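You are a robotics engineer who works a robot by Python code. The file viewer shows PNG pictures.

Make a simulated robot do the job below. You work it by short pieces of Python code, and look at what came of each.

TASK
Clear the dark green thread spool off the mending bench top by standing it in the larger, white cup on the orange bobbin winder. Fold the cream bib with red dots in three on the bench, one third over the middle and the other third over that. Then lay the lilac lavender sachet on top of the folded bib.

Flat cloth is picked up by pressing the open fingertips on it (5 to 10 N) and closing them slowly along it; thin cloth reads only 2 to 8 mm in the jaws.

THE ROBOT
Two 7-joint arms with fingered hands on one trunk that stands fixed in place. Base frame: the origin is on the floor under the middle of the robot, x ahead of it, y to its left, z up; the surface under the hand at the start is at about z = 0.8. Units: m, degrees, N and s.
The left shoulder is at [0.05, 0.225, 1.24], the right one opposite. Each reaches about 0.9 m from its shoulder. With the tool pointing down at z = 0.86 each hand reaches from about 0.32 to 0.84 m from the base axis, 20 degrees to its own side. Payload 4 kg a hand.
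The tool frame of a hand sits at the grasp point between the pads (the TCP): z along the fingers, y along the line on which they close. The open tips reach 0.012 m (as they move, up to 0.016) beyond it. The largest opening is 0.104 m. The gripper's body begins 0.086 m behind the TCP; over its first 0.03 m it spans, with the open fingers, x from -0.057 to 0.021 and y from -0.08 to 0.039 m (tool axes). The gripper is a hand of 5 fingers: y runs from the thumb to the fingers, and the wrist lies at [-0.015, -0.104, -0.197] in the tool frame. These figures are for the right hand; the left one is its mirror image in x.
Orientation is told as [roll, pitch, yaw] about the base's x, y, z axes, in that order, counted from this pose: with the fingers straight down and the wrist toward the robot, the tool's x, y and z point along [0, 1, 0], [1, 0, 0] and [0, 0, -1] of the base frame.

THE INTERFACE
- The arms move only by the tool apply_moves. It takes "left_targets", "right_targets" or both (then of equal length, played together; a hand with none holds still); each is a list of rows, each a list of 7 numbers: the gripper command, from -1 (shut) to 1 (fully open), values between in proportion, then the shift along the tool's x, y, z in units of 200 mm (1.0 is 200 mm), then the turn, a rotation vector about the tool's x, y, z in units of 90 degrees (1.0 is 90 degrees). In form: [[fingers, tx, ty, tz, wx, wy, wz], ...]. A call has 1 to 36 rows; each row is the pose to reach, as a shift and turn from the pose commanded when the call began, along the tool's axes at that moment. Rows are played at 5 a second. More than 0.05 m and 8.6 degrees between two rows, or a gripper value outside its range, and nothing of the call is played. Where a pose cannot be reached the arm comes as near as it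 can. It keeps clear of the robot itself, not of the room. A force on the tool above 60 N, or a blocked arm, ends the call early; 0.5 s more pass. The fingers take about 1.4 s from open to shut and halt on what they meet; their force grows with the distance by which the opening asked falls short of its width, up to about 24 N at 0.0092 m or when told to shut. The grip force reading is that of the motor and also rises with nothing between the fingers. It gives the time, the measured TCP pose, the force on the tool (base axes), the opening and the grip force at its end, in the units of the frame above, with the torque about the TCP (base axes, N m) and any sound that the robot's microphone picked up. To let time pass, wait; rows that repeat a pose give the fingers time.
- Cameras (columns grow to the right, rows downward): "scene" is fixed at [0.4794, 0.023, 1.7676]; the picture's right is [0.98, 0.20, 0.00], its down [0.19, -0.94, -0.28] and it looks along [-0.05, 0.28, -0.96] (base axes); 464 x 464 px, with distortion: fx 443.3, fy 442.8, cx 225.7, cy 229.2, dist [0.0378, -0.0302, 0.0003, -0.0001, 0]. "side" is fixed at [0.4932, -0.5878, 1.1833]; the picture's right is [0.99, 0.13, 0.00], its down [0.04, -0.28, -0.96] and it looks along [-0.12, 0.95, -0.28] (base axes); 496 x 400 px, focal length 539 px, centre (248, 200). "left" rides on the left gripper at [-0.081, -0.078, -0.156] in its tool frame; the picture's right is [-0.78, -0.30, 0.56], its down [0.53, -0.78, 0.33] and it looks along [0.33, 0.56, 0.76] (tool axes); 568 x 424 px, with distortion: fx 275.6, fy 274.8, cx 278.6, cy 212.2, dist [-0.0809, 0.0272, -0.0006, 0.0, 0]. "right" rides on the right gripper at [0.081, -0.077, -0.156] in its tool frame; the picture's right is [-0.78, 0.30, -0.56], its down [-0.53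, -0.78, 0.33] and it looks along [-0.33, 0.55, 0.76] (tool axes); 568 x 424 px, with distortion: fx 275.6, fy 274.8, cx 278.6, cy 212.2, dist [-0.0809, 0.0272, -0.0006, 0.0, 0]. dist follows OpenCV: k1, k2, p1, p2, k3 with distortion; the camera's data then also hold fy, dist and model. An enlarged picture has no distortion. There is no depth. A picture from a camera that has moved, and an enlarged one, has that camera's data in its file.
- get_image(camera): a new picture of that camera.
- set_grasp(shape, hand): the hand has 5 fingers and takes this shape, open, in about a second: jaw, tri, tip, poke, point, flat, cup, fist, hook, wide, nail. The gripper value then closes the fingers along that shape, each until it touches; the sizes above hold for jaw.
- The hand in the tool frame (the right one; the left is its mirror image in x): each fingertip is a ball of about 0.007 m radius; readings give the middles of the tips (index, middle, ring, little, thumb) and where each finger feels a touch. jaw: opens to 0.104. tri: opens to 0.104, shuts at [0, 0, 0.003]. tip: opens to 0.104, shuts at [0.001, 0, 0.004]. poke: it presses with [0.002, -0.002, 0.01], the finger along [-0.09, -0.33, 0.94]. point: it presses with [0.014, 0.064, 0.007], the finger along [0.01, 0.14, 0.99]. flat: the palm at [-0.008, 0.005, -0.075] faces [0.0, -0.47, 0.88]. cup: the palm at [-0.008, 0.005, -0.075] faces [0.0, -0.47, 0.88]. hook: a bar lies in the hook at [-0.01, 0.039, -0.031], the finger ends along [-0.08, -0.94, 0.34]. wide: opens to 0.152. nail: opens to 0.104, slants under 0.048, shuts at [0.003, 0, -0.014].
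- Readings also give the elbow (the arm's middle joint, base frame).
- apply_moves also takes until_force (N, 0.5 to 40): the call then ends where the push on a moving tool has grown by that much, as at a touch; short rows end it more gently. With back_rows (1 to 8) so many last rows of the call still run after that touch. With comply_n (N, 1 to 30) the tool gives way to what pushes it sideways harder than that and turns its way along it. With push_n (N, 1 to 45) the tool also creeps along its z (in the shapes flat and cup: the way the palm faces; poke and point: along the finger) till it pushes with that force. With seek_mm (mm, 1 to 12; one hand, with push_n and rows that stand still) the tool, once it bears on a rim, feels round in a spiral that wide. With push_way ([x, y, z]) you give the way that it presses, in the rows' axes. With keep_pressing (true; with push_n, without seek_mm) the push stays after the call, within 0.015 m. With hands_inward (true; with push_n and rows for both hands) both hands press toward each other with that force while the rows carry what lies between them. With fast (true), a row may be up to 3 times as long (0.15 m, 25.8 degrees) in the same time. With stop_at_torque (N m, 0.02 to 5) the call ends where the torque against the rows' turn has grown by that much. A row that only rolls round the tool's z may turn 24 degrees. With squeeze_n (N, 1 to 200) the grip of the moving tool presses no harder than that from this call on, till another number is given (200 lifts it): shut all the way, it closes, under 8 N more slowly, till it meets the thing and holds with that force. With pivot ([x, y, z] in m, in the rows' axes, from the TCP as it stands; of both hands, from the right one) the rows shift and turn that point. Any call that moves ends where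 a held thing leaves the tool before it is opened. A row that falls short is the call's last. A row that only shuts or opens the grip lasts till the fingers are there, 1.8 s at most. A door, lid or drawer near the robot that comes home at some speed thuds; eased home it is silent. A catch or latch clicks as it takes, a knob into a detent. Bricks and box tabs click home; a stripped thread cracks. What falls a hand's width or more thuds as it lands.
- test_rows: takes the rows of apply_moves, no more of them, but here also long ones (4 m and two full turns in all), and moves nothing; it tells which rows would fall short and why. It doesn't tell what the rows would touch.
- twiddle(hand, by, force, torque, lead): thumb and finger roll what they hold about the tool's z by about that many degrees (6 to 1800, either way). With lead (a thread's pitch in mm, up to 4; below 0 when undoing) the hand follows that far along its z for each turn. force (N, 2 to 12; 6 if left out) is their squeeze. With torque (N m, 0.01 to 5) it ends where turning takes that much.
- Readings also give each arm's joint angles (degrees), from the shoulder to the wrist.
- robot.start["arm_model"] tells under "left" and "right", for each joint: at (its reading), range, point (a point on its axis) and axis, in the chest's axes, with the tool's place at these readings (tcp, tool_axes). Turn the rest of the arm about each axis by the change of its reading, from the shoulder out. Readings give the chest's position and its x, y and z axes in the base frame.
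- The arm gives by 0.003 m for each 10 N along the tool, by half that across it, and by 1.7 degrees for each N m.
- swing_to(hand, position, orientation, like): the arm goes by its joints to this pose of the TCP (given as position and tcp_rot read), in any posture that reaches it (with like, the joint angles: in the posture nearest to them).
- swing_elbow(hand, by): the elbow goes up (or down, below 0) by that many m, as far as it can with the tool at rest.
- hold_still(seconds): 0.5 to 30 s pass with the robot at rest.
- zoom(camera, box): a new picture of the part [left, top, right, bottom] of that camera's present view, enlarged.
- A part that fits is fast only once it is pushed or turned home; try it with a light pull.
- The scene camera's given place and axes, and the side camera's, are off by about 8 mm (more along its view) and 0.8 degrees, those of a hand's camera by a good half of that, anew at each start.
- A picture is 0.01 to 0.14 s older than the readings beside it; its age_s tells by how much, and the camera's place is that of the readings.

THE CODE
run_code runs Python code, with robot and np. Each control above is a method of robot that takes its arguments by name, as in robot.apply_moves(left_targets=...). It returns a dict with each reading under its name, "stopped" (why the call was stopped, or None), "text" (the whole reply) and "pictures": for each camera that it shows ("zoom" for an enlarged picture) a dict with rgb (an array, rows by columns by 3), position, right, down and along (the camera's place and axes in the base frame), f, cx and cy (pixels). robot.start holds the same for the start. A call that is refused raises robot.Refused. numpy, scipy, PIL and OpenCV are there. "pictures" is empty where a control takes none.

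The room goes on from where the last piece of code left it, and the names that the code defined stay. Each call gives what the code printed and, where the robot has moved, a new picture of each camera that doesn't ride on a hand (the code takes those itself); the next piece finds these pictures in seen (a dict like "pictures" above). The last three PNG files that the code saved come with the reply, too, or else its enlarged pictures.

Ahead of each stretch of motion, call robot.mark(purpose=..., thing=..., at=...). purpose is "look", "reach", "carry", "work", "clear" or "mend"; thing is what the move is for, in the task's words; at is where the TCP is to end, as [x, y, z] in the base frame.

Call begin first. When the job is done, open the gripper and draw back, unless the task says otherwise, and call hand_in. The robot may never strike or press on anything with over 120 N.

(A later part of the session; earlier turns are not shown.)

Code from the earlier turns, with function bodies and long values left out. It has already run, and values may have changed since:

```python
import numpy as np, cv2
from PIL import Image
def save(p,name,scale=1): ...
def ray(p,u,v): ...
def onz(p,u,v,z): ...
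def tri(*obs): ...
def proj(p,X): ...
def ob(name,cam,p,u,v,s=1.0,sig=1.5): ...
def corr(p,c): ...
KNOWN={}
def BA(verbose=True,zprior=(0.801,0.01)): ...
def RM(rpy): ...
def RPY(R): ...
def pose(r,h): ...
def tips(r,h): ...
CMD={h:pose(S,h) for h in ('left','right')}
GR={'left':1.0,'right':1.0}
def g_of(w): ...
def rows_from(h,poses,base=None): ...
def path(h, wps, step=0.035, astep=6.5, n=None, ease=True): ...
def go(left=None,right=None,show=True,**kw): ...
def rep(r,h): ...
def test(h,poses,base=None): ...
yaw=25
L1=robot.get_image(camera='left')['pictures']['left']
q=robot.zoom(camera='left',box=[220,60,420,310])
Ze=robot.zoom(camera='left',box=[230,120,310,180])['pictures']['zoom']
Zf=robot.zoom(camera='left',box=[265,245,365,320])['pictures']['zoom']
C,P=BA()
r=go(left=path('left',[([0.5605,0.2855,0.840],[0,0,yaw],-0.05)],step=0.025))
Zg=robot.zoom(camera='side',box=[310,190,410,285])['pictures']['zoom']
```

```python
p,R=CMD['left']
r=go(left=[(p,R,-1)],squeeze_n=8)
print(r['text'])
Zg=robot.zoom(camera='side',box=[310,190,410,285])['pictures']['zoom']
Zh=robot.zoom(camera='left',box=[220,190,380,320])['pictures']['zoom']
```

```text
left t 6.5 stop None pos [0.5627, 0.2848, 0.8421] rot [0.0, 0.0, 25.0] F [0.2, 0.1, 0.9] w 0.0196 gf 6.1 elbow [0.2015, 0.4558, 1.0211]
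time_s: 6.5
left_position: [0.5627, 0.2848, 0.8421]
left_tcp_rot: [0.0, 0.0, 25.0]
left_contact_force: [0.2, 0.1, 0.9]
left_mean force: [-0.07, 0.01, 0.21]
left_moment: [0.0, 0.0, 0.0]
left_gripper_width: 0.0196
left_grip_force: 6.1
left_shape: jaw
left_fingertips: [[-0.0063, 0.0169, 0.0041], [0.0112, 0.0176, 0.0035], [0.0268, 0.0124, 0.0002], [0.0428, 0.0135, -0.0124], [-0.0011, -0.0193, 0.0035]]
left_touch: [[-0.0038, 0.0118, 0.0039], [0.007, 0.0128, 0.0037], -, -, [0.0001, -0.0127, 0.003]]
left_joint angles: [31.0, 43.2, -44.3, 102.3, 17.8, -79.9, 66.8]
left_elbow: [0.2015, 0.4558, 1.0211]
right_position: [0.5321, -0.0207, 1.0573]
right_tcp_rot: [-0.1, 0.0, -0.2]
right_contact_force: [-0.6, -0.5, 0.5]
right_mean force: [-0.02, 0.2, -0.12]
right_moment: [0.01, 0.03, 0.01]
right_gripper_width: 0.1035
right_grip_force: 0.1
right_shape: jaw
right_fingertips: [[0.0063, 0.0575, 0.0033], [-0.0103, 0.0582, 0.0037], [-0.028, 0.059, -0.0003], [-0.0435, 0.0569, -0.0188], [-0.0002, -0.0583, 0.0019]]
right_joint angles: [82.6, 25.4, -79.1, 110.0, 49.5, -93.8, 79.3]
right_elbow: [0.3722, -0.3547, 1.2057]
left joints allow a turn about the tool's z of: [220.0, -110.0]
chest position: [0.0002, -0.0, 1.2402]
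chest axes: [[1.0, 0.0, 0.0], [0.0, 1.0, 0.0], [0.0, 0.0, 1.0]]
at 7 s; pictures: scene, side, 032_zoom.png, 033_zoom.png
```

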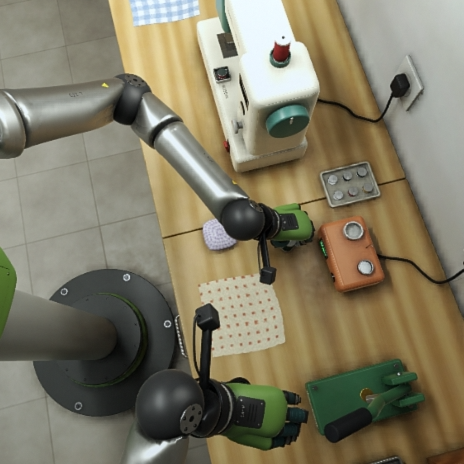

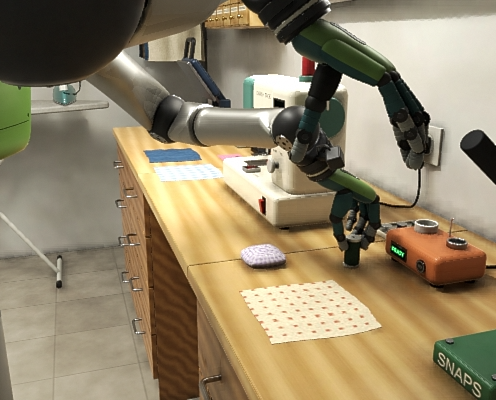

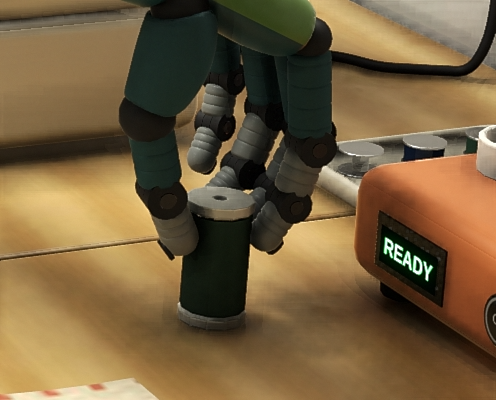

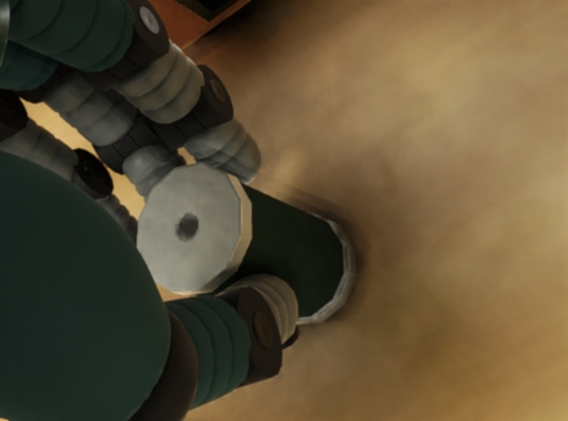

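```python
robot.mark(purpose='carry',thing='dark green thread spool',at=[0.688,0.327,0.899])
g=-1
r=go(left=path('left',[([0.566,0.287,0.895],[0,0,yaw],g),([0.61,0.302,0.938],[0,0,yaw],g),([0.672,0.323,0.938],[0,0,yaw],g),([0.6865,0.328,0.918],[0,0,yaw],g)],step=0.028))
Zg=robot.zoom(camera='side',box=[380,160,470,250])['pictures']['zoom']
Zh=robot.zoom(camera='left',box=[240,200,400,330])['pictures']['zoom']
print(r['left_touch'])
```

```text
left t 8.5 stop stopped in row 8 (left hand): the held thing left the tool; the commanded pose is now the measured one pos [0.62, 0.3035, 0.9393] rot [0.1, 0.2, 25.1] F [-0.3, -0.8, 0.2] w 0.0073 gf 0.2 elbow [0.2484, 0.4443, 1.0549]
Traceback (most recent call last):
  File "code12", line 7, in <module>
    print(r['left_touch'])
          ~^^^^^^^^^^^^^^
KeyError: 'left_touch'
at 9 s; pictures: scene, side, 036_zoom.png, 037_zoom.png
```

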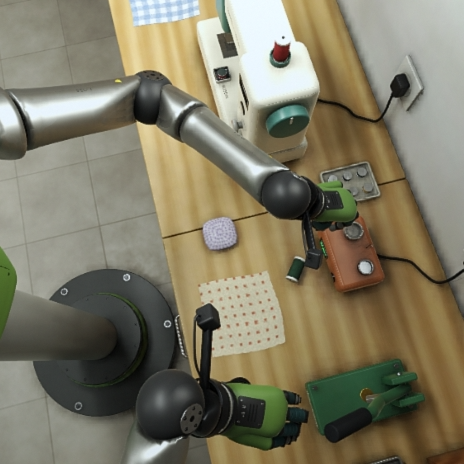

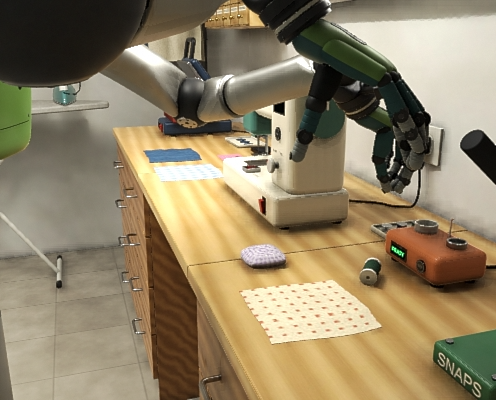

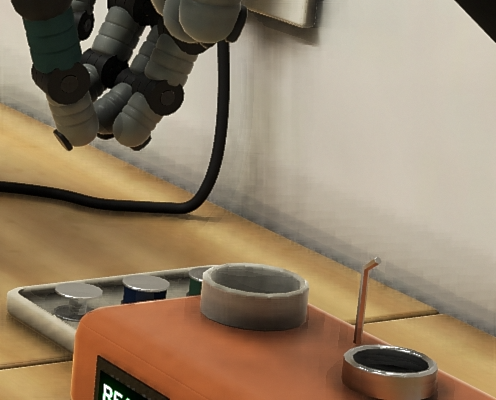

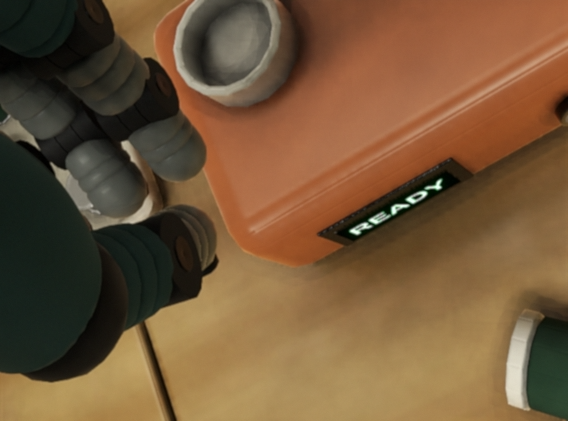

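```python
print(r['text'])
Zi=robot.zoom(camera='scene',box=[255,228,335,308])['pictures']['zoom']
Zj=robot.zoom(camera='side',box=[330,235,420,305])['pictures']['zoom']
L2=robot.get_image(camera='left')['pictures']['left']
Zk=robot.zoom(camera='left',box=[360,250,500,355])['pictures']['zoom']
```

```text
time_s: 8.5
left_position: [0.62, 0.3035, 0.9393]
left_tcp_rot: [0.1, 0.2, 25.1]
left_contact_force: [-0.3, -0.8, 0.2]
left_moment: [0.01, 0.01, -0.02]
left_gripper_width: 0.0073
left_grip_force: 0.2
left_shape: jaw
left_fingertips: [[-0.0058, 0.0101, 0.0038], [0.0109, 0.0107, 0.0043], [0.0267, 0.006, -0.0003], [0.0424, 0.0069, -0.0113], [-0.0001, -0.0097, 0.0035]]
left_joint angles: [44.1, 41.3, -40.6, 96.4, 26.2, -86.8, 57.0]
left_elbow: [0.2484, 0.4443, 1.0549]
right_position: [0.5323, -0.0205, 1.0572]
right_tcp_rot: [-0.1, 0.0, -0.1]
right_contact_force: [0.6, -0.5, -0.3]
right_moment: [0.01, 0.0, 0.0]
right_gripper_width: 0.1035
right_grip_force: 0.0
right_shape: jaw
right_fingertips: [[0.0063, 0.0575, 0.0033], [-0.0103, 0.0582, 0.0037], [-0.028, 0.059, -0.0003], [-0.0435, 0.0569, -0.0188], [-0.0002, -0.0583, 0.0019]]
right_joint angles: [82.6, 25.4, -79.1, 110.0, 49.5, -93.8, 79.3]
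right_elbow: [0.3722, -0.3547, 1.2057]
left joints allow a turn about the tool's z of: [160.0, -50.0]
chest position: [0.0005, -0.0, 1.2402]
chest axes: [[1.0, 0.0, -0.0003], [0.0, 1.0, 0.0], [0.0003, 0.0, 1.0]]
stopped in row 8 (left hand): the held thing left the tool; the commanded pose is now the measured one
at 9 s; pictures: 039_zoom.png, 040_zoom.png, 042_zoom.png
```

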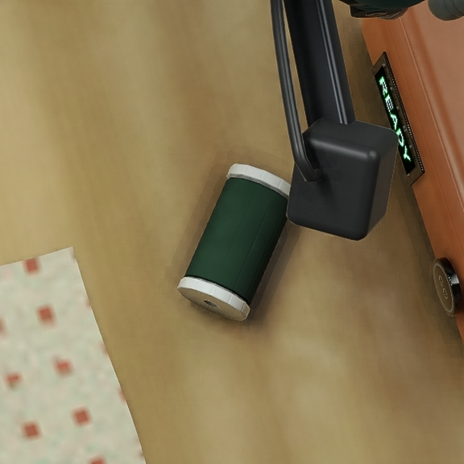

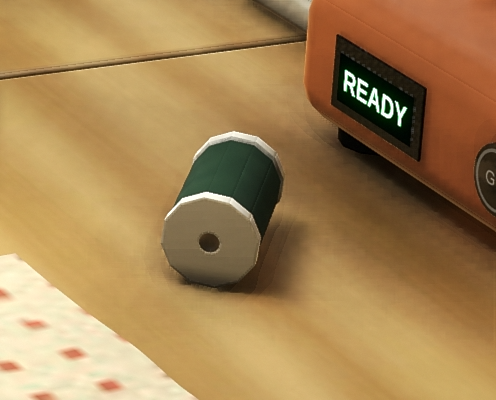

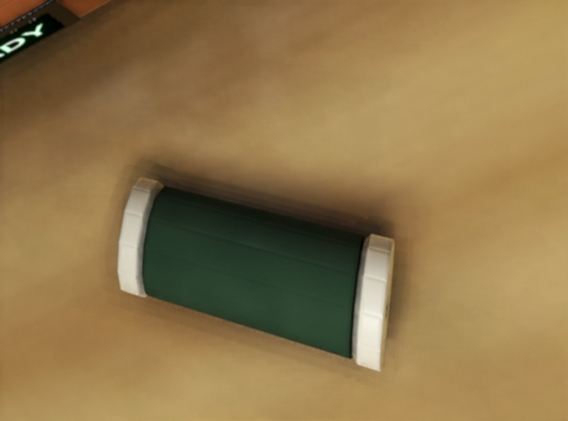

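```python
zi,zj,zk=corr(Zi,C['scene']),corr(Zj,C['side']),corr(Zk,C['left'])
print(tri((zi,209,303),(zj,209,242)),tri((zi,209,303),(zj,209,242),(zk,388,303)))
def circ(c,ax,r,n=40):
    ax=ax/np.linalg.norm(ax);a=np.cross(ax,[0.3,0.2,1]);a/=np.linalg.norm(a);b=np.cross(ax,a)
    t=np.linspace(0,2*np.pi,n);return c+r*(np.outer(np.cos(t),a)+np.outer(np.sin(t),b))
def overlay(p,curves,name=None,s=1):
    im=p['rgb'].copy()
    if s!=1: im=cv2.resize(im,None,fx=s,fy=s,interpolation=cv2.INTER_CUBIC)
    for cv in curves:
        uv=(proj(p,cv)+0.5)*s-0.5
        if len(uv)==1: cv2.circle(im,tuple(int(x) for x in uv[0]),3,(255,0,255),-1)
        else: cv2.polylines(im,[np.int32(uv*8)],False,(255,0,255),1,cv2.LINE_AA,3)
    if name: Image.fromarray(im).save(name)
    return im
E1=tri((zi,209,303),(zj,209,242),(zk,388,303))[0]
e2=onz(zk,131,236,E1[2]);print(e2,onz(zi,259,178,E1[2]))
b=e2-E1;print(np.linalg.norm(b),np.degrees(np.arctan2(b[1],b[0])));b/=np.linalg.norm(b)
cs=[circ(E1,b,.0135),circ(E1+b*.052,b,.0135)]
ims=[overlay(z,cs)[:400] for z in (zi,zj,zk)]
Image.fromarray(np.hstack(ims)).save('o.png')
```

```text
(array([0.5822, 0.2088, 0.8145]), [0.0005, 0.0005]) (array([0.5822, 0.2092, 0.8143]), [0.0006, 0.0006, 0.0004])
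[0.5939 0.261  0.8143] [0.5928 0.2598 0.8143]
0.05310830537671225 77.27707495376708
at 9 s; pictures: o.png
```

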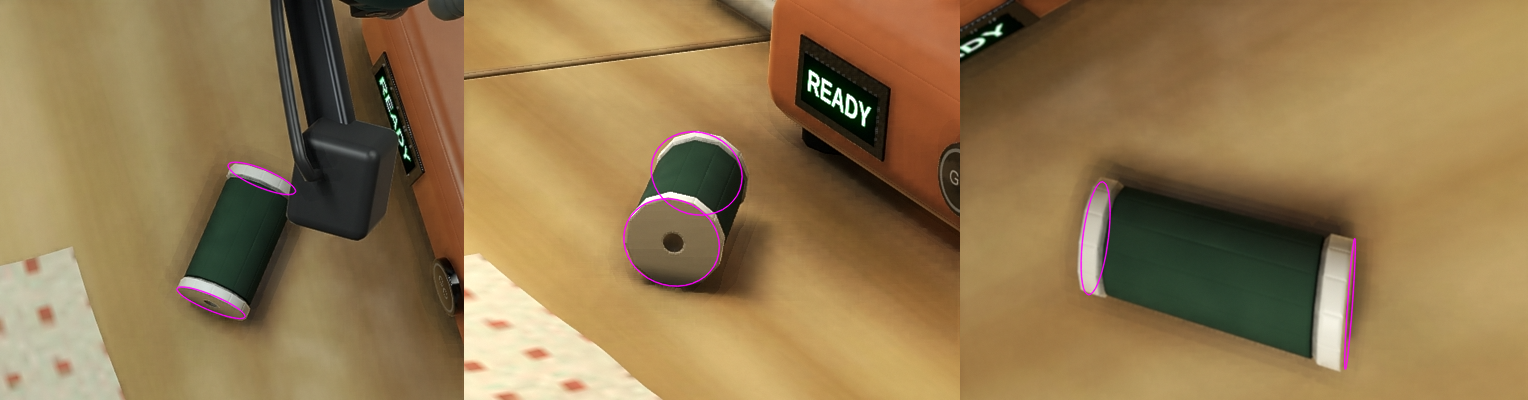

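```python
GP=E1+b*0.015; GP[2]=0.8140
robot.mark(purpose='mend',thing='dark green thread spool',at=GP.tolist())
r=robot.set_grasp(shape='tip',hand='left');GR['left']=1.0;rep(r,'left');print(r['left_fingertips'])
CMD['left']=pose(r,'left')
def frame(y,z):
    y=np.array(y,float);z=np.array(z,float);z/=np.linalg.norm(z);y-=z*(y@z);y/=np.linalg.norm(y);return np.stack([np.cross(y,z),y,z],1)
dn=np.array([0,0,-1.]);al=np.radians(45)
Rpick=frame([b[1],-b[0],0],dn*np.sin(al)+b*np.cos(al))
def Rplace(yawd,ald=45):
    y=np.array([np.cos(np.radians(yawd)),np.sin(np.radians(yawd)),0]);h=np.array([y[1],-y[0],0]);a=np.radians(ald)
    return frame(y,dn*np.cos(a)+h*np.sin(a))
print(RPY(Rpick),RPY(Rplace(65)),Rpick.T@b,Rplace(65).T@dn)
test('left',[(GP+[0,0,0.05],Rpick,0),(GP,Rpick,0),(GP+[0,0,0.08],Rpick,0),(np.array([.63,.27,.95]),RM([0,0,25]),0),(np.array([.688,.328,.93]),Rplace(65),0),(np.array([.688,.328,.895]),Rplace(65),0)])
Zg=robot.zoom(camera='side',box=[340,100,450,210])['pictures']['zoom']
L3=robot.get_image(camera='left')['pictures']['left'];save(L3,'l3.png',1.5);save(Zg,'zg.png',1.3)
```

```text
left t 9.5 stop None pos [0.6197, 0.3033, 0.9394] rot [0.1, 0.2, 25.1] F [0.3, -0.4, -0.9] w 0.0961 gf 0.0 elbow [0.2484, 0.4443, 1.0549]
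[[-0.0007, 0.0536, 0.0045], [0.0089, -0.0036, -0.0453], [0.0249, -0.0064, -0.0524], [0.0364, -0.0099, -0.058], [-0.0004, -0.0562, 0.0034]]
[ 45.       0.     -12.7229] [-45.   0.  65.] [0.7071 0.     0.7071] [0.7071 0.     0.7071]
every row is in reach
left fingertips at the last pose, as now bent (base frame): [[0.715, 0.378, 0.894], [0.651, 0.342, 0.921], [0.635, 0.346, 0.916], [0.624, 0.349, 0.911], [0.665, 0.276, 0.894]]
at 10 s; pictures: scene, side, l3.png, zg.png
```

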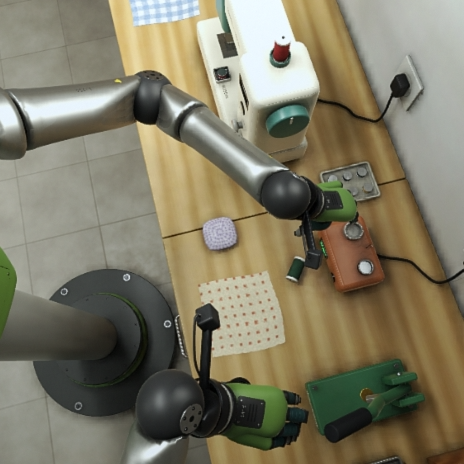

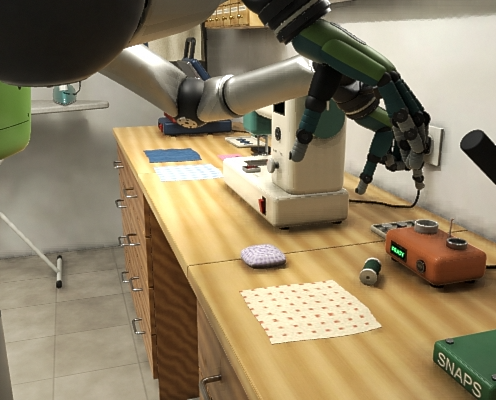

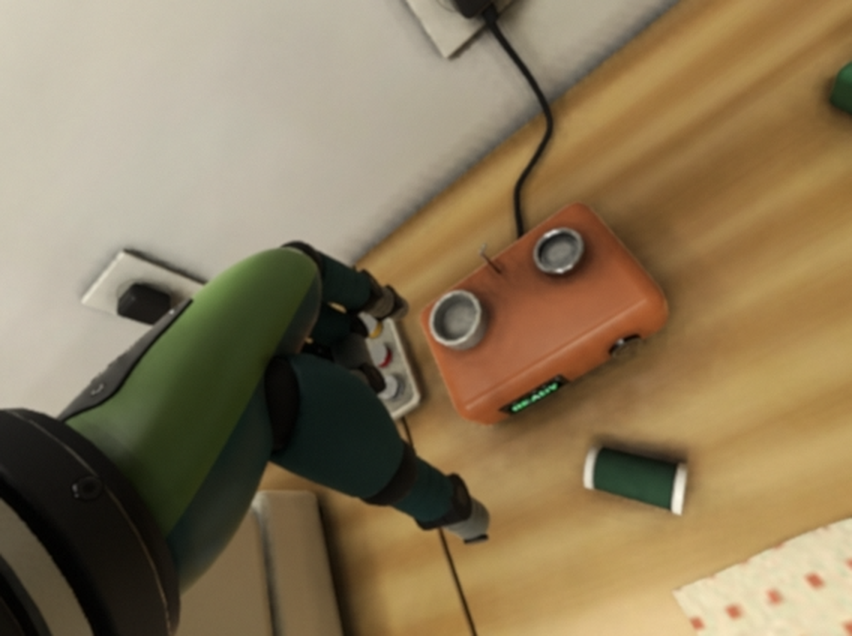

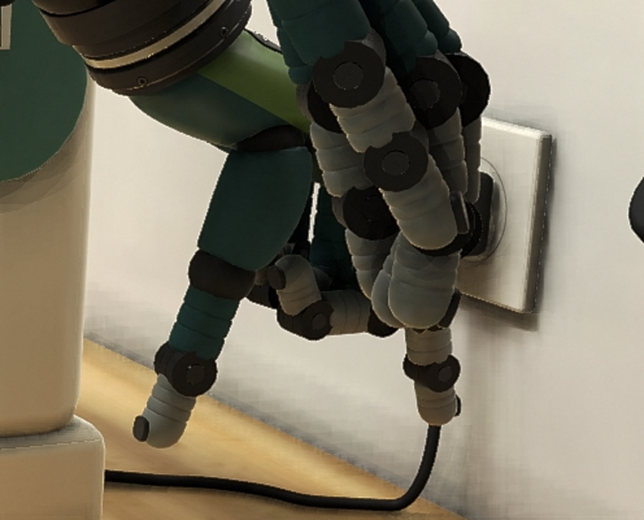

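```python
PIN=np.array([-0.001,0,0.004])
T=GP-Rpick@PIN
r=go(left=path('left',[(T+[0.008,0.025,0.095],[25,0,4],0.3),(T+[0,0,0.028],Rpick,0.0)],step=0.028))
print(T,tips(r,'left'),r['left_fingertips'])
Zj=robot.zoom(camera='side',box=[320,215,420,300])['pictures']['zoom']
Zk=robot.zoom(camera='left',box=[220,190,400,340])['pictures']['zoom']
E2=E1+b*.0525
cs=[circ(E1,b,.0135),circ(E2,b,.0135)]+[t[None] for t in tips(r,'left')[[0,4]]]
ims=[overlay(z,cs)[:400] for z in (corr(Zj,C['side']),corr(Zk,C['left']))]
Image.fromarray(np.hstack(ims)).save('o.png')
```

```text
left t 12.7 stop None pos [0.5861, 0.2231, 0.8461] rot [44.9, -0.2, -12.7] F [0.4, 0.5, 0.2] w 0.0556 gf 3.5 elbow [0.2759, 0.3952, 1.0386]
[0.585  0.2217 0.8175] [[0.6212 0.218  0.8436]
 [0.5764 0.1968 0.8863]
 [0.5743 0.2037 0.9037]
 [0.5745 0.2077 0.9162]
 [0.5535 0.2328 0.8433]] [[0.0001, 0.0353, 0.0038], [0.0087, -0.0035, -0.0481], [0.0254, -0.007, -0.056], [0.037, -0.0077, -0.0621], [-0.0003, -0.0339, 0.0035]]
at 13 s; pictures: scene, side, o.png
```

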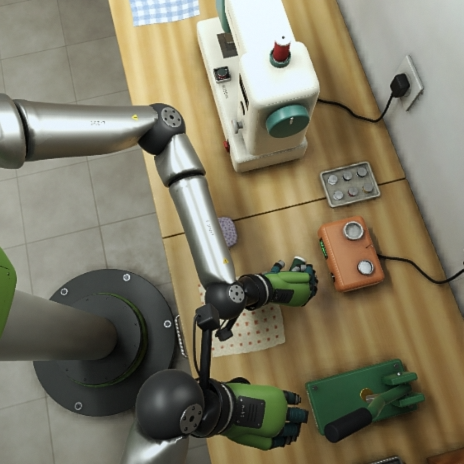

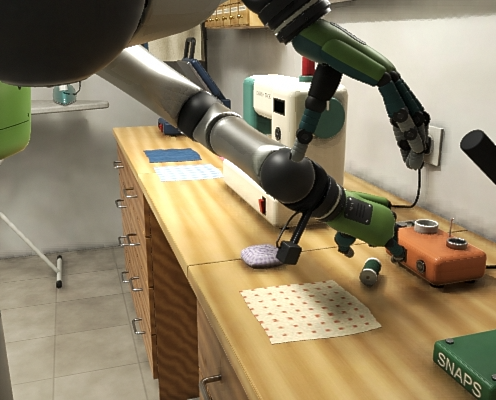

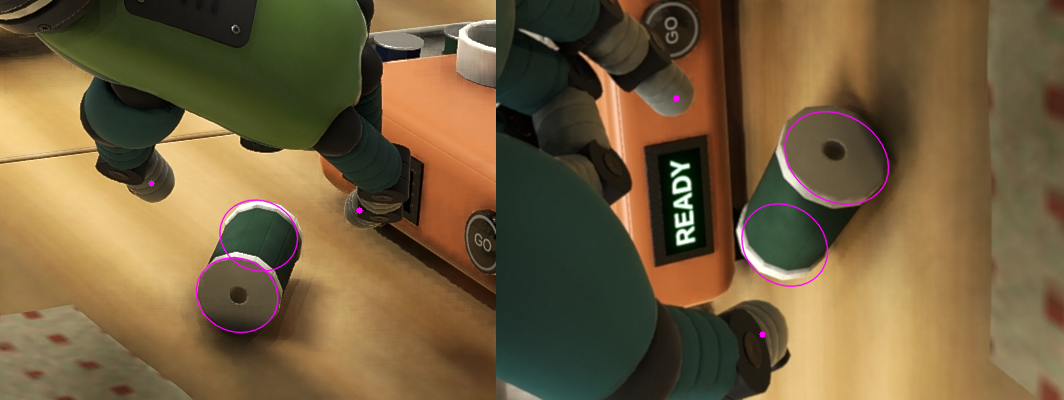

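```python
p,R=CMD['left']
r=go(left=path('left',[(p+[-0.0012,-0.0018,-0.0295],R,-0.2)],step=0.015))
print(tips(r,'left')[[0,4]],r['left_fingertips'])
Zj=robot.zoom(camera='side',box=[320,215,420,300])['pictures']['zoom']
Zk=robot.zoom(camera='left',box=[220,190,400,340])['pictures']['zoom']
tp=tips(r,'left')[[0,4]]
cs=[circ(E1,b,.0135),circ(E2,b,.0135),tp]
ims=[overlay(z,cs)[:400] for z in (corr(Zj,C['side']),corr(Zk,C['left']))]
Image.fromarray(np.hstack(ims)).save('o.png')
```

```text
left t 13.9 stop None pos [0.5847, 0.2226, 0.8156] rot [44.8, -0.1, -12.7] F [0.4, 0.7, -0.1] w 0.0414 gf 0.1 elbow [0.2726, 0.3872, 1.0227]
[[0.613  0.2195 0.8137]
 [0.5574 0.2313 0.8135]] [[0.0009, 0.0283, 0.0037], [0.0076, -0.0039, -0.0479], [0.0254, -0.007, -0.056], [0.036, -0.0084, -0.062], [0.0003, -0.0285, 0.0032]]
at 14 s; pictures: scene, side, o.png
```

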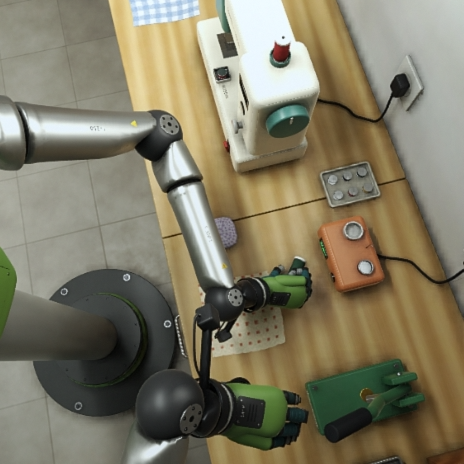

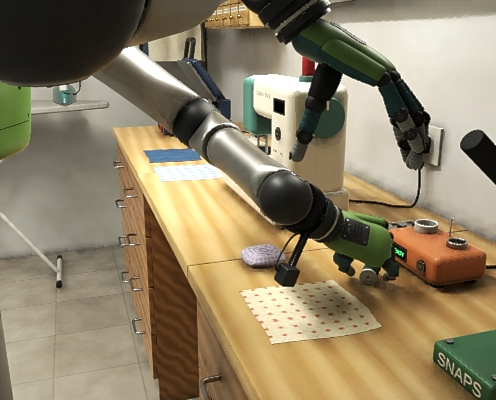

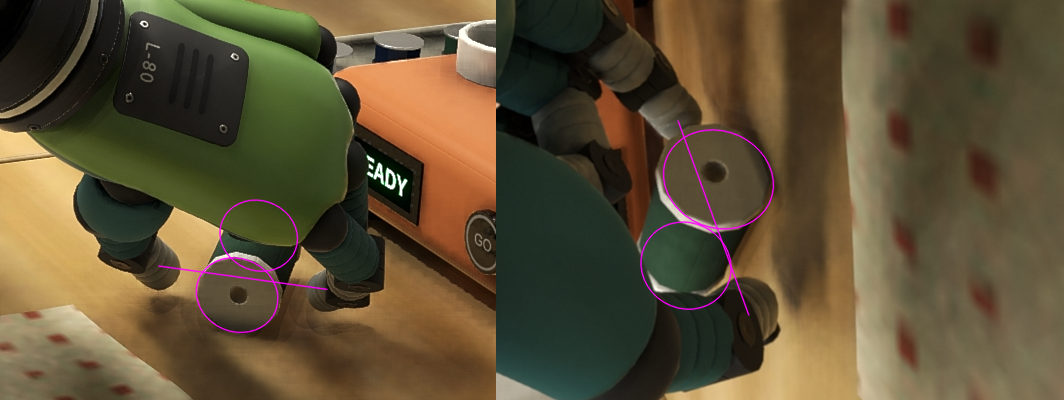

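```python
p,R=CMD['left']
r=go(left=[(p,R,-1)],squeeze_n=6)
print(r['left_fingertips'],r.get('left_touch'),tips(r,'left')[[0,4]])
Zj=robot.zoom(camera='side',box=[320,215,420,300])['pictures']['zoom']
Zk=robot.zoom(camera='left',box=[220,190,400,340])['pictures']['zoom']
tp=tips(r,'left')[[0,4]]
cs=[circ(E1,b,.0135),circ(E2,b,.0135),tp]
ims=[overlay(z,cs)[:400] for z in (corr(Zj,C['side']),corr(Zk,C['left']))]
Image.fromarray(np.hstack(ims)).save('o.png')
```

```text
left t 15.4 stop None pos [0.584, 0.221, 0.816] rot [44.8, -0.2, -12.7] F [0.4, -0.3, 0.1] w 0.021 gf 6.4 elbow [0.2726, 0.3872, 1.0227]
[[0.0001, 0.0157, 0.0039], [0.0078, -0.0039, -0.051], [0.0245, -0.0072, -0.0587], [0.0367, -0.008, -0.0654], [0.0001, -0.0207, 0.0028]] [[-0.0004, 0.0122, 0.0037], None, None, None, [-0.0004, -0.0159, 0.003]] [[0.5999 0.2203 0.8134]
 [0.5643 0.2275 0.814 ]]
at 15 s; pictures: scene, side, o.png
```

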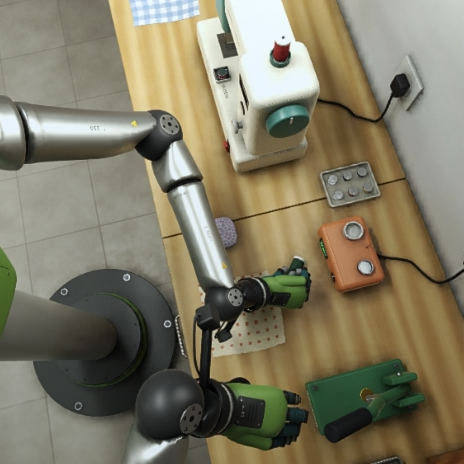

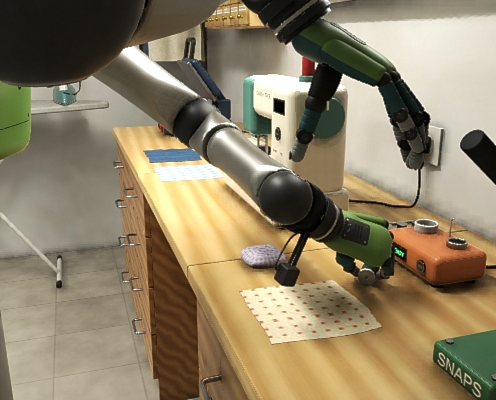

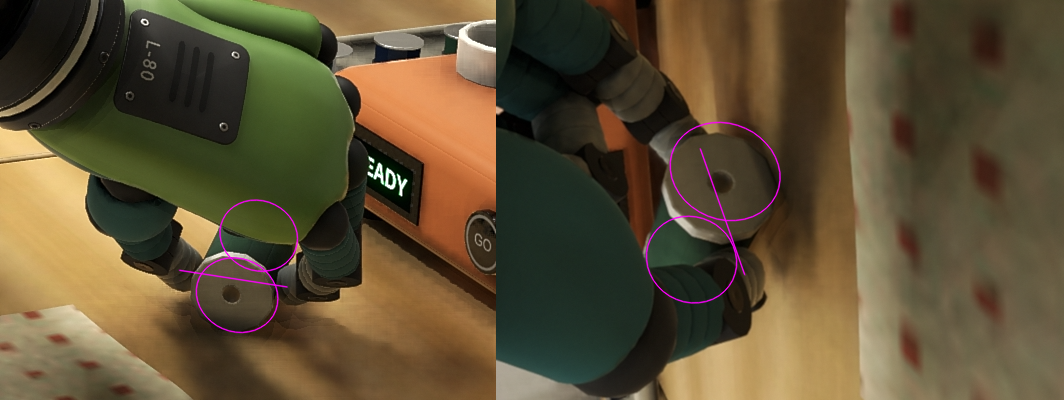

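```python
robot.mark(purpose='carry',thing='dark green thread spool',at=[0.686,0.329,0.897])
p,R=CMD['left']
r=go(left=path('left',[(p+[0,0,0.03],R,-1)],step=0.012))
print(r['left_fingertips'],r.get('left_touch'),tips(r,'left')[[0,4]])
Zj=robot.zoom(camera='side',box=[320,205,420,290])['pictures']['zoom']
Zk=robot.zoom(camera='left',box=[220,190,400,340])['pictures']['zoom']
```

```text
left t 16.8 stop None pos [0.584, 0.2206, 0.8469] rot [44.8, -0.2, -12.7] F [-0.9, -0.2, -0.6] w 0.0208 gf 5.8 elbow [0.2792, 0.3974, 1.0345]
[[0.0001, 0.0157, 0.0039], [0.0094, -0.0031, -0.0588], [0.0241, -0.0045, -0.0655], [0.0369, -0.0047, -0.071], [0.0001, -0.0207, 0.0028]] [[0.0001, 0.0111, 0.0045], None, None, None, [0.0004, -0.0158, 0.0031]] [[0.5999 0.2199 0.8443]
 [0.5643 0.2271 0.8449]]
at 17 s; pictures: scene, side, 061_zoom.png, 062_zoom.png
```

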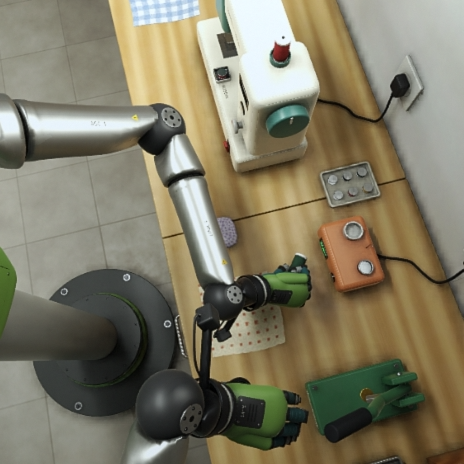

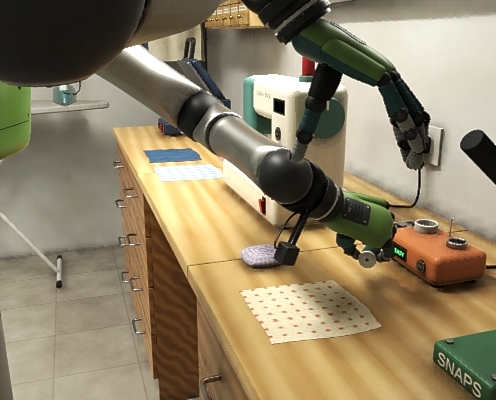

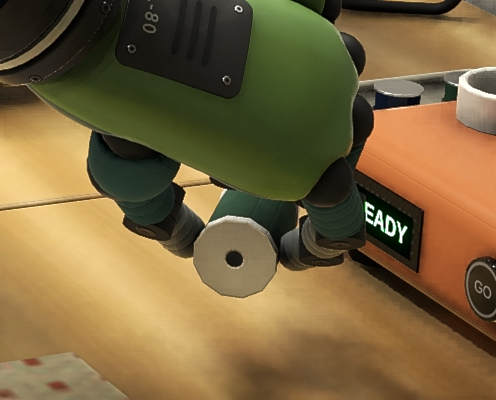

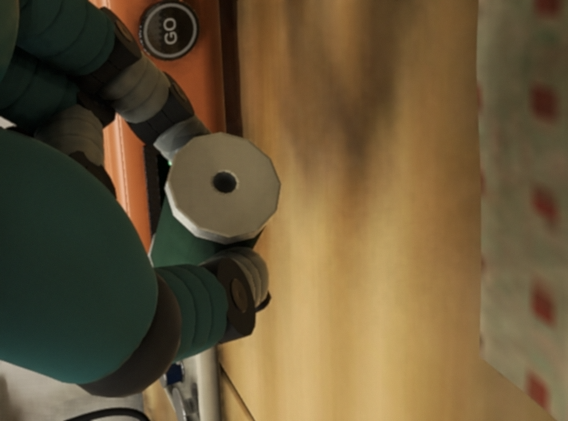

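```python
PIN=np.array([0.0,-0.0022,0.0036]);Rp=Rplace(65)
cup=P['cup'].copy()
T=np.r_[cup[:2],0.917]-Rp@PIN;print(T)
pl=path('left',[([0.588,0.24,0.875],[22,0,5],-1),([0.60,0.275,0.905],[-13,0,35],-1),([0.637,0.305,0.93],[-37,0,57],-1),(T,Rp,-1)],step=0.025,astep=7)
print(len(pl));test('left',pl)
r=go(left=pl)
print(r['left_fingertips'],r.get('left_touch'),tips(r,'left')[[0,4]])
Zj=robot.zoom(camera='side',box=[380,165,470,245])['pictures']['zoom']
Zk=robot.zoom(camera='left',box=[220,190,400,340])['pictures']['zoom']
Zi=robot.zoom(camera='scene',box=[315,190,395,270])['pictures']['zoom']
```

```text
[0.6867 0.3315 0.9195]
24
every row is in reach
left fingertips at the last pose, as now bent (base frame): [[0.696, 0.345, 0.917], [0.642, 0.35, 0.955], [0.626, 0.355, 0.949], [0.616, 0.36, 0.944], [0.68, 0.312, 0.918]]
left t 22.0 stop None pos [0.6849, 0.3329, 0.92] rot [-44.9, -0.2, 64.9] F [-0.9, -0.5, -0.4] w 0.0204 gf 6.1 elbow [0.201, 0.4169, 0.9861]
[[0.0001, 0.0157, 0.0039], [0.0094, -0.0031, -0.0588], [0.0258, -0.0042, -0.0657], [0.0369, -0.0047, -0.071], [-0.001, -0.0211, 0.0031]] [[0.0003, 0.013, 0.0045], None, None, None, [-0.0016, -0.0147, 0.0035]] [[0.694  0.346  0.9172]
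 [0.6786 0.3126 0.9184]]
at 22 s; pictures: scene, side, 066_zoom.png, 067_zoom.png, 068_zoom.png
```

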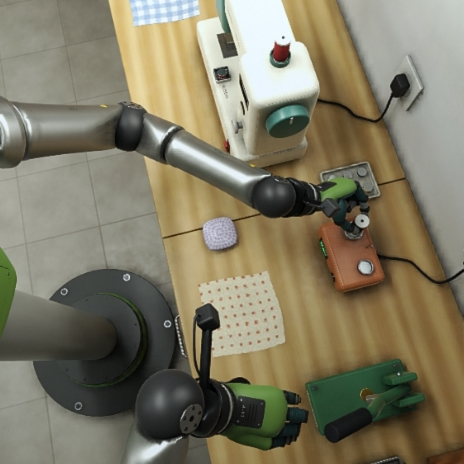

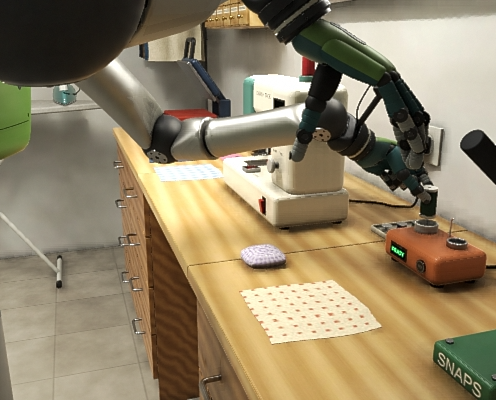

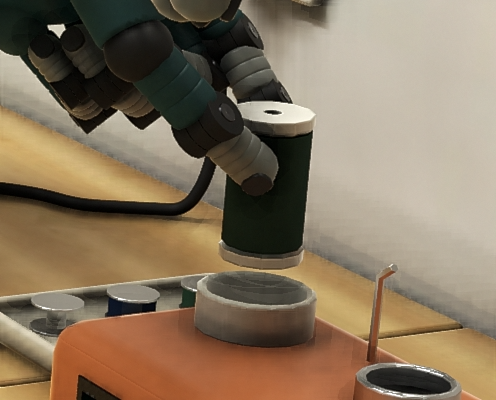

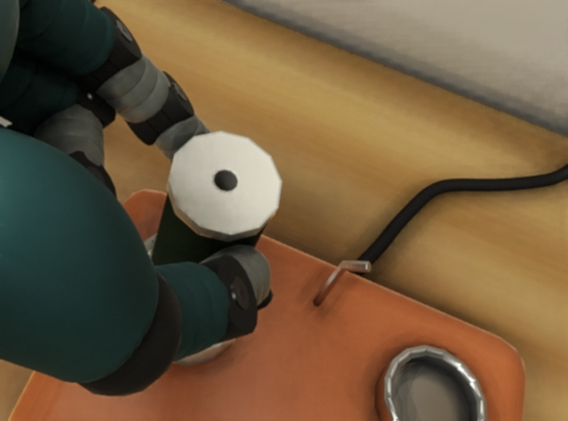

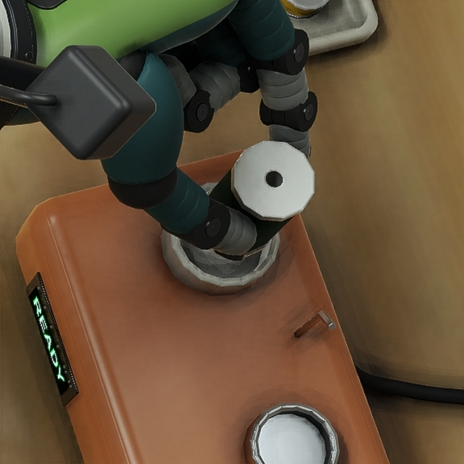

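```python
zi,zj,zk=corr(Zi,C['scene']),corr(Zj,C['side']),corr(Zk,C['left'])
top,e=tri((zi,274,179),(zj,272,112),(zk,226,180));print(top,e,tri((zi,274,179),(zj,272,112)))
bot=top-[0,0,0.0525]
up=np.array([0,0,1.])
cs=[circ(top,up,.0135),circ(bot,up,.0135),circ(cup,up,.0205),circ(cup,up,.017)]
ims=[overlay(z,cs,s=1.5)[:600] for z in (zi,zj)]
Image.fromarray(np.hstack(ims)).save('o.png');print(cup)
```

```text
[0.6876 0.33   0.933 ] [0.0005, 0.0003, 0.0004] (array([0.6875, 0.3295, 0.9332]), [0.0002, 0.0002])
[0.688  0.3284 0.8694]
at 22 s; pictures: o.png
```

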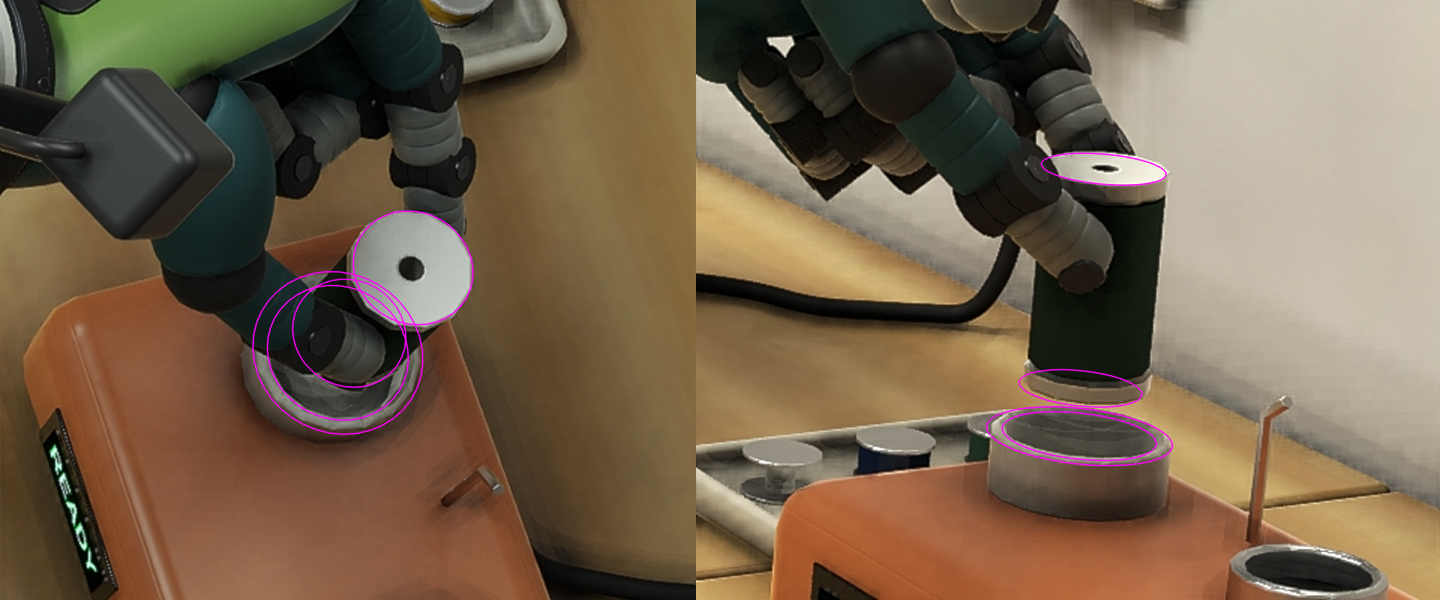

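```python
p,R=CMD['left']
pl=[(p+[-0.0008,-0.0012,-d],R,-1) for d in (0.005,0.010,0.015,0.019,0.022,0.024,0.026,0.027,0.028)]
r=go(left=pl,until_force=2)
print(r['left_fingertips'],r.get('left_touch'))
Zj=robot.zoom(camera='side',box=[380,175,470,255])['pictures']['zoom']
Zi=robot.zoom(camera='scene',box=[315,190,395,270])['pictures']['zoom']
```

```text
left t 24.1 stop stopped in row 8 (left hand): the force on the tool changed by as much as was asked; the commanded pose now lies on the row's line, as far along as the tool got pos [0.6859, 0.3298, 0.8977] rot [-44.9, -0.2, 64.9] F [-0.3, 0.6, 1.0] w 0.0204 gf 6.5 elbow [0.1992, 0.4121, 0.9772]
[[0.0001, 0.0157, 0.0039], [0.0094, -0.0031, -0.0588], [0.0258, -0.0042, -0.0657], [0.0369, -0.0047, -0.071], [-0.001, -0.0211, 0.0031]] [[0.0001, 0.0112, 0.0041], None, None, None, [-0.0009, -0.0149, 0.003]]
at 24 s; pictures: scene, side, 071_zoom.png, 072_zoom.png
```

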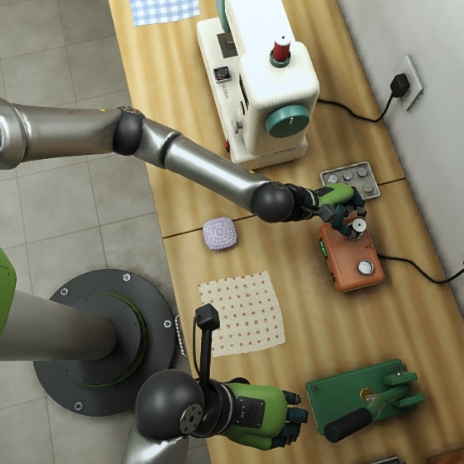

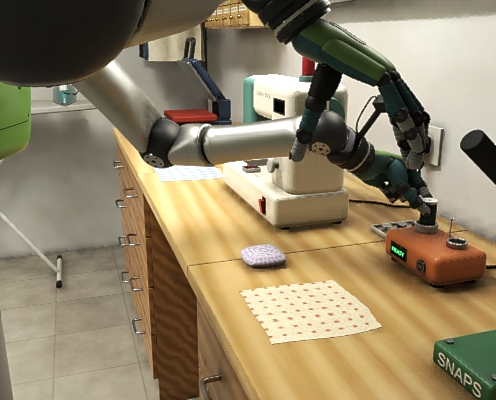

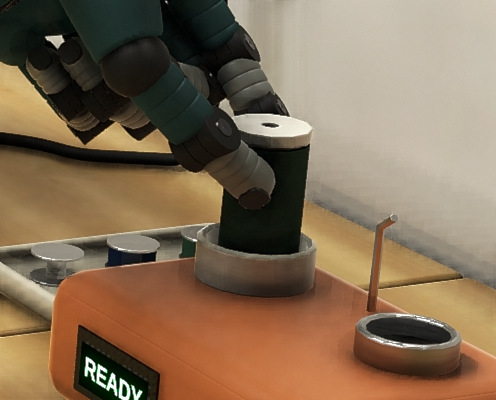

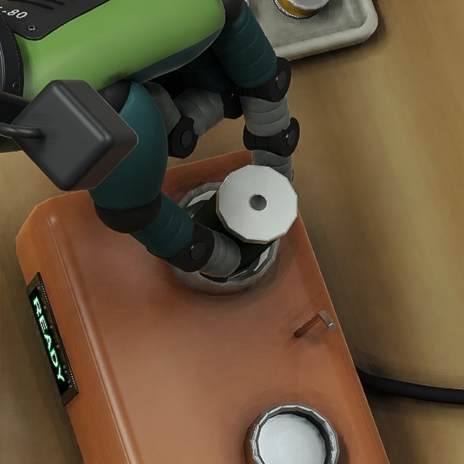

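```python
p,R=CMD['left']
back=p-R[:,2]*0.06+[0,0,0.01]
robot.mark(purpose='clear',thing='dark green thread spool',at=back.tolist())
pl=[(p,R,g_of(0.052))]+[(p+(back-p)*s,R,g_of(0.052)) for s in (0.12,0.38,0.72,1.0)]
r=go(left=pl)
Zj=robot.zoom(camera='side',box=[380,175,470,255])['pictures']['zoom']
Zm=robot.zoom(camera='side',box=[300,270,390,345])['pictures']['zoom']
Zn=robot.zoom(camera='side',box=[232,275,322,350])['pictures']['zoom']
```

```text
left t 26.5 stop None pos [0.6466, 0.3497, 0.9502] rot [-44.9, -0.2, 64.9] F [0.4, -0.6, 0.5] w 0.0528 gf 0.1 elbow [0.1707, 0.4442, 0.9937]
at 26 s; pictures: scene, side, 075_zoom.png, 076_zoom.png, 077_zoom.png
```

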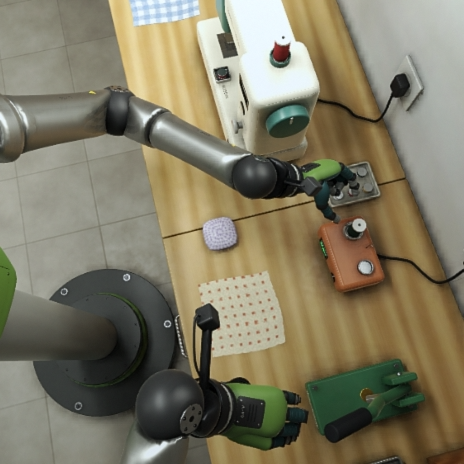

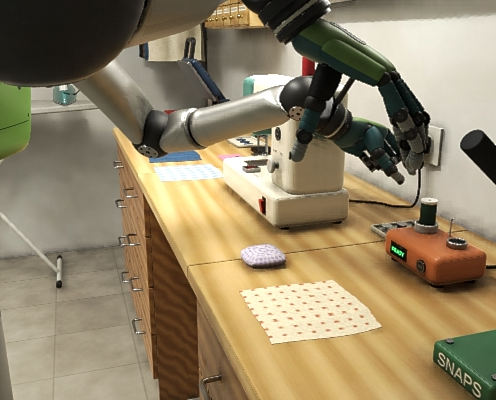

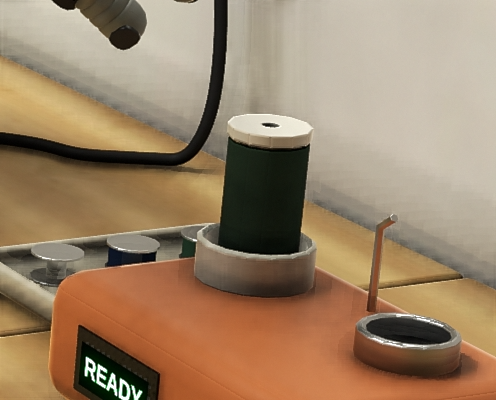

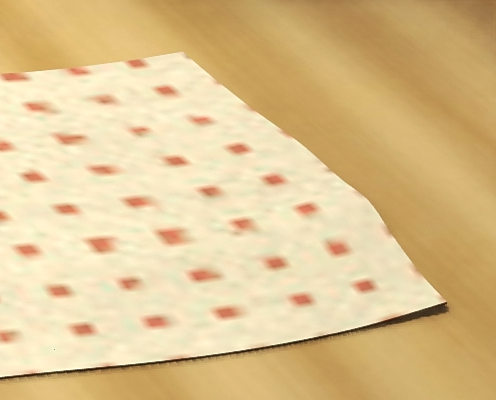

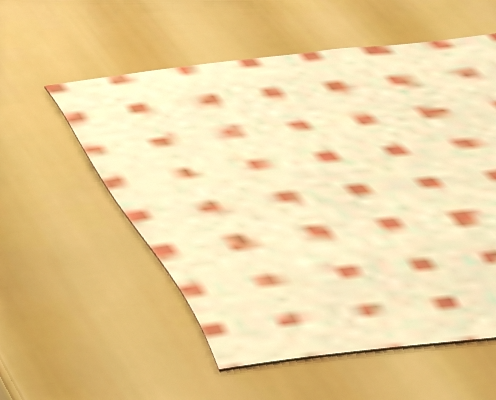

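```python
from scipy import ndimage as ndi
A_,B_,C_,D_=[P[k].copy() for k in 'ABCD']
U=((B_-A_)+(C_-D_));U[2]=0;U/=np.linalg.norm(U);V=np.array([-U[1],U[0],0]);O=(A_+B_+C_+D_)/4;O[2]=0.8005
TH=np.degrees(np.arctan2(U[1],U[0]));print(O,U,TH)
def uvz(X): X=np.array(X)-O; return np.array([X@U,X@V,X[...,2]]).T
def W(u,v,z): return O+U*u+V*v+np.array([0,0,z])
print([uvz(x) for x in (A_,B_,C_,D_)])
def dots(p):
    im=p['rgb'].astype(float);m=(im[...,0]-im[...,1]>45)&(im[...,1]-im[...,2]<30)
    lab,n=ndi.label(m);out=[]
    for i in range(1,n+1):
        ys,xs=np.nonzero(lab==i)
        if 15<len(xs)<600: out.append((xs.mean(),ys.mean()))
    return out
zs=corr(robot.zoom(camera='scene',box=[185,255,300,370])['pictures']['zoom'],C['scene'])
zd=corr(robot.zoom(camera='side',box=[232,250,392,370])['pictures']['zoom'],C['side'])
ds,dd=dots(zs),dots(zd);res=[]
for a in ds:
    c=[(tri((zs,*a),(zd,*q))) for q in dd]
    c=[(e[0],X) for X,e in c if -0.003<X[2]-0.8005<0.012 and e[0]<0.0015]
    if c: res.append(uvz(min(c,key=lambda t:abs(t[1][2]-0.803))[1]))
res=np.array(res)*1000
for x in sorted(res.tolist(),key=lambda t:(round(t[0]/19),t[1])): print(np.round(x,1),end=' ')
def rect(p,z=0.001,half=0.12,s=3000):
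    n=int(2*half*s);g=(np.arange(n)-n/2)/s
    uu,vv=np.meshgrid(g,-g);X=O+uu[...,None]*U+vv[...,None]*V+[0,0,z]
    uv=proj(p,X.reshape(-1,3)).reshape(n,n,2).astype(np.float32)
    im=cv2.remap(p['rgb'],uv[...,0],uv[...,1],cv2.INTER_CUBIC)
    for t in (-0.078,-0.026,0.026,0.078):
        k=int(n/2+t*s)
        im[::4,k]=(0,0,255);im[k,::4]=(0,0,255)
    return im
Image.fromarray(np.hstack([rect(zs),rect(zd)])).save('o.png')
```

```text
[0.4883 0.1201 0.8005] [0.9212 0.3891 0.    ] 22.897947901276947
[array([-0.0799,  0.0785,  0.0005]), array([0.0769, 0.0785, 0.0005]), array([ 0.0801, -0.0785,  0.0022]), array([-0.0771, -0.0785,  0.0006])]
at 26 s; pictures: o.png
```

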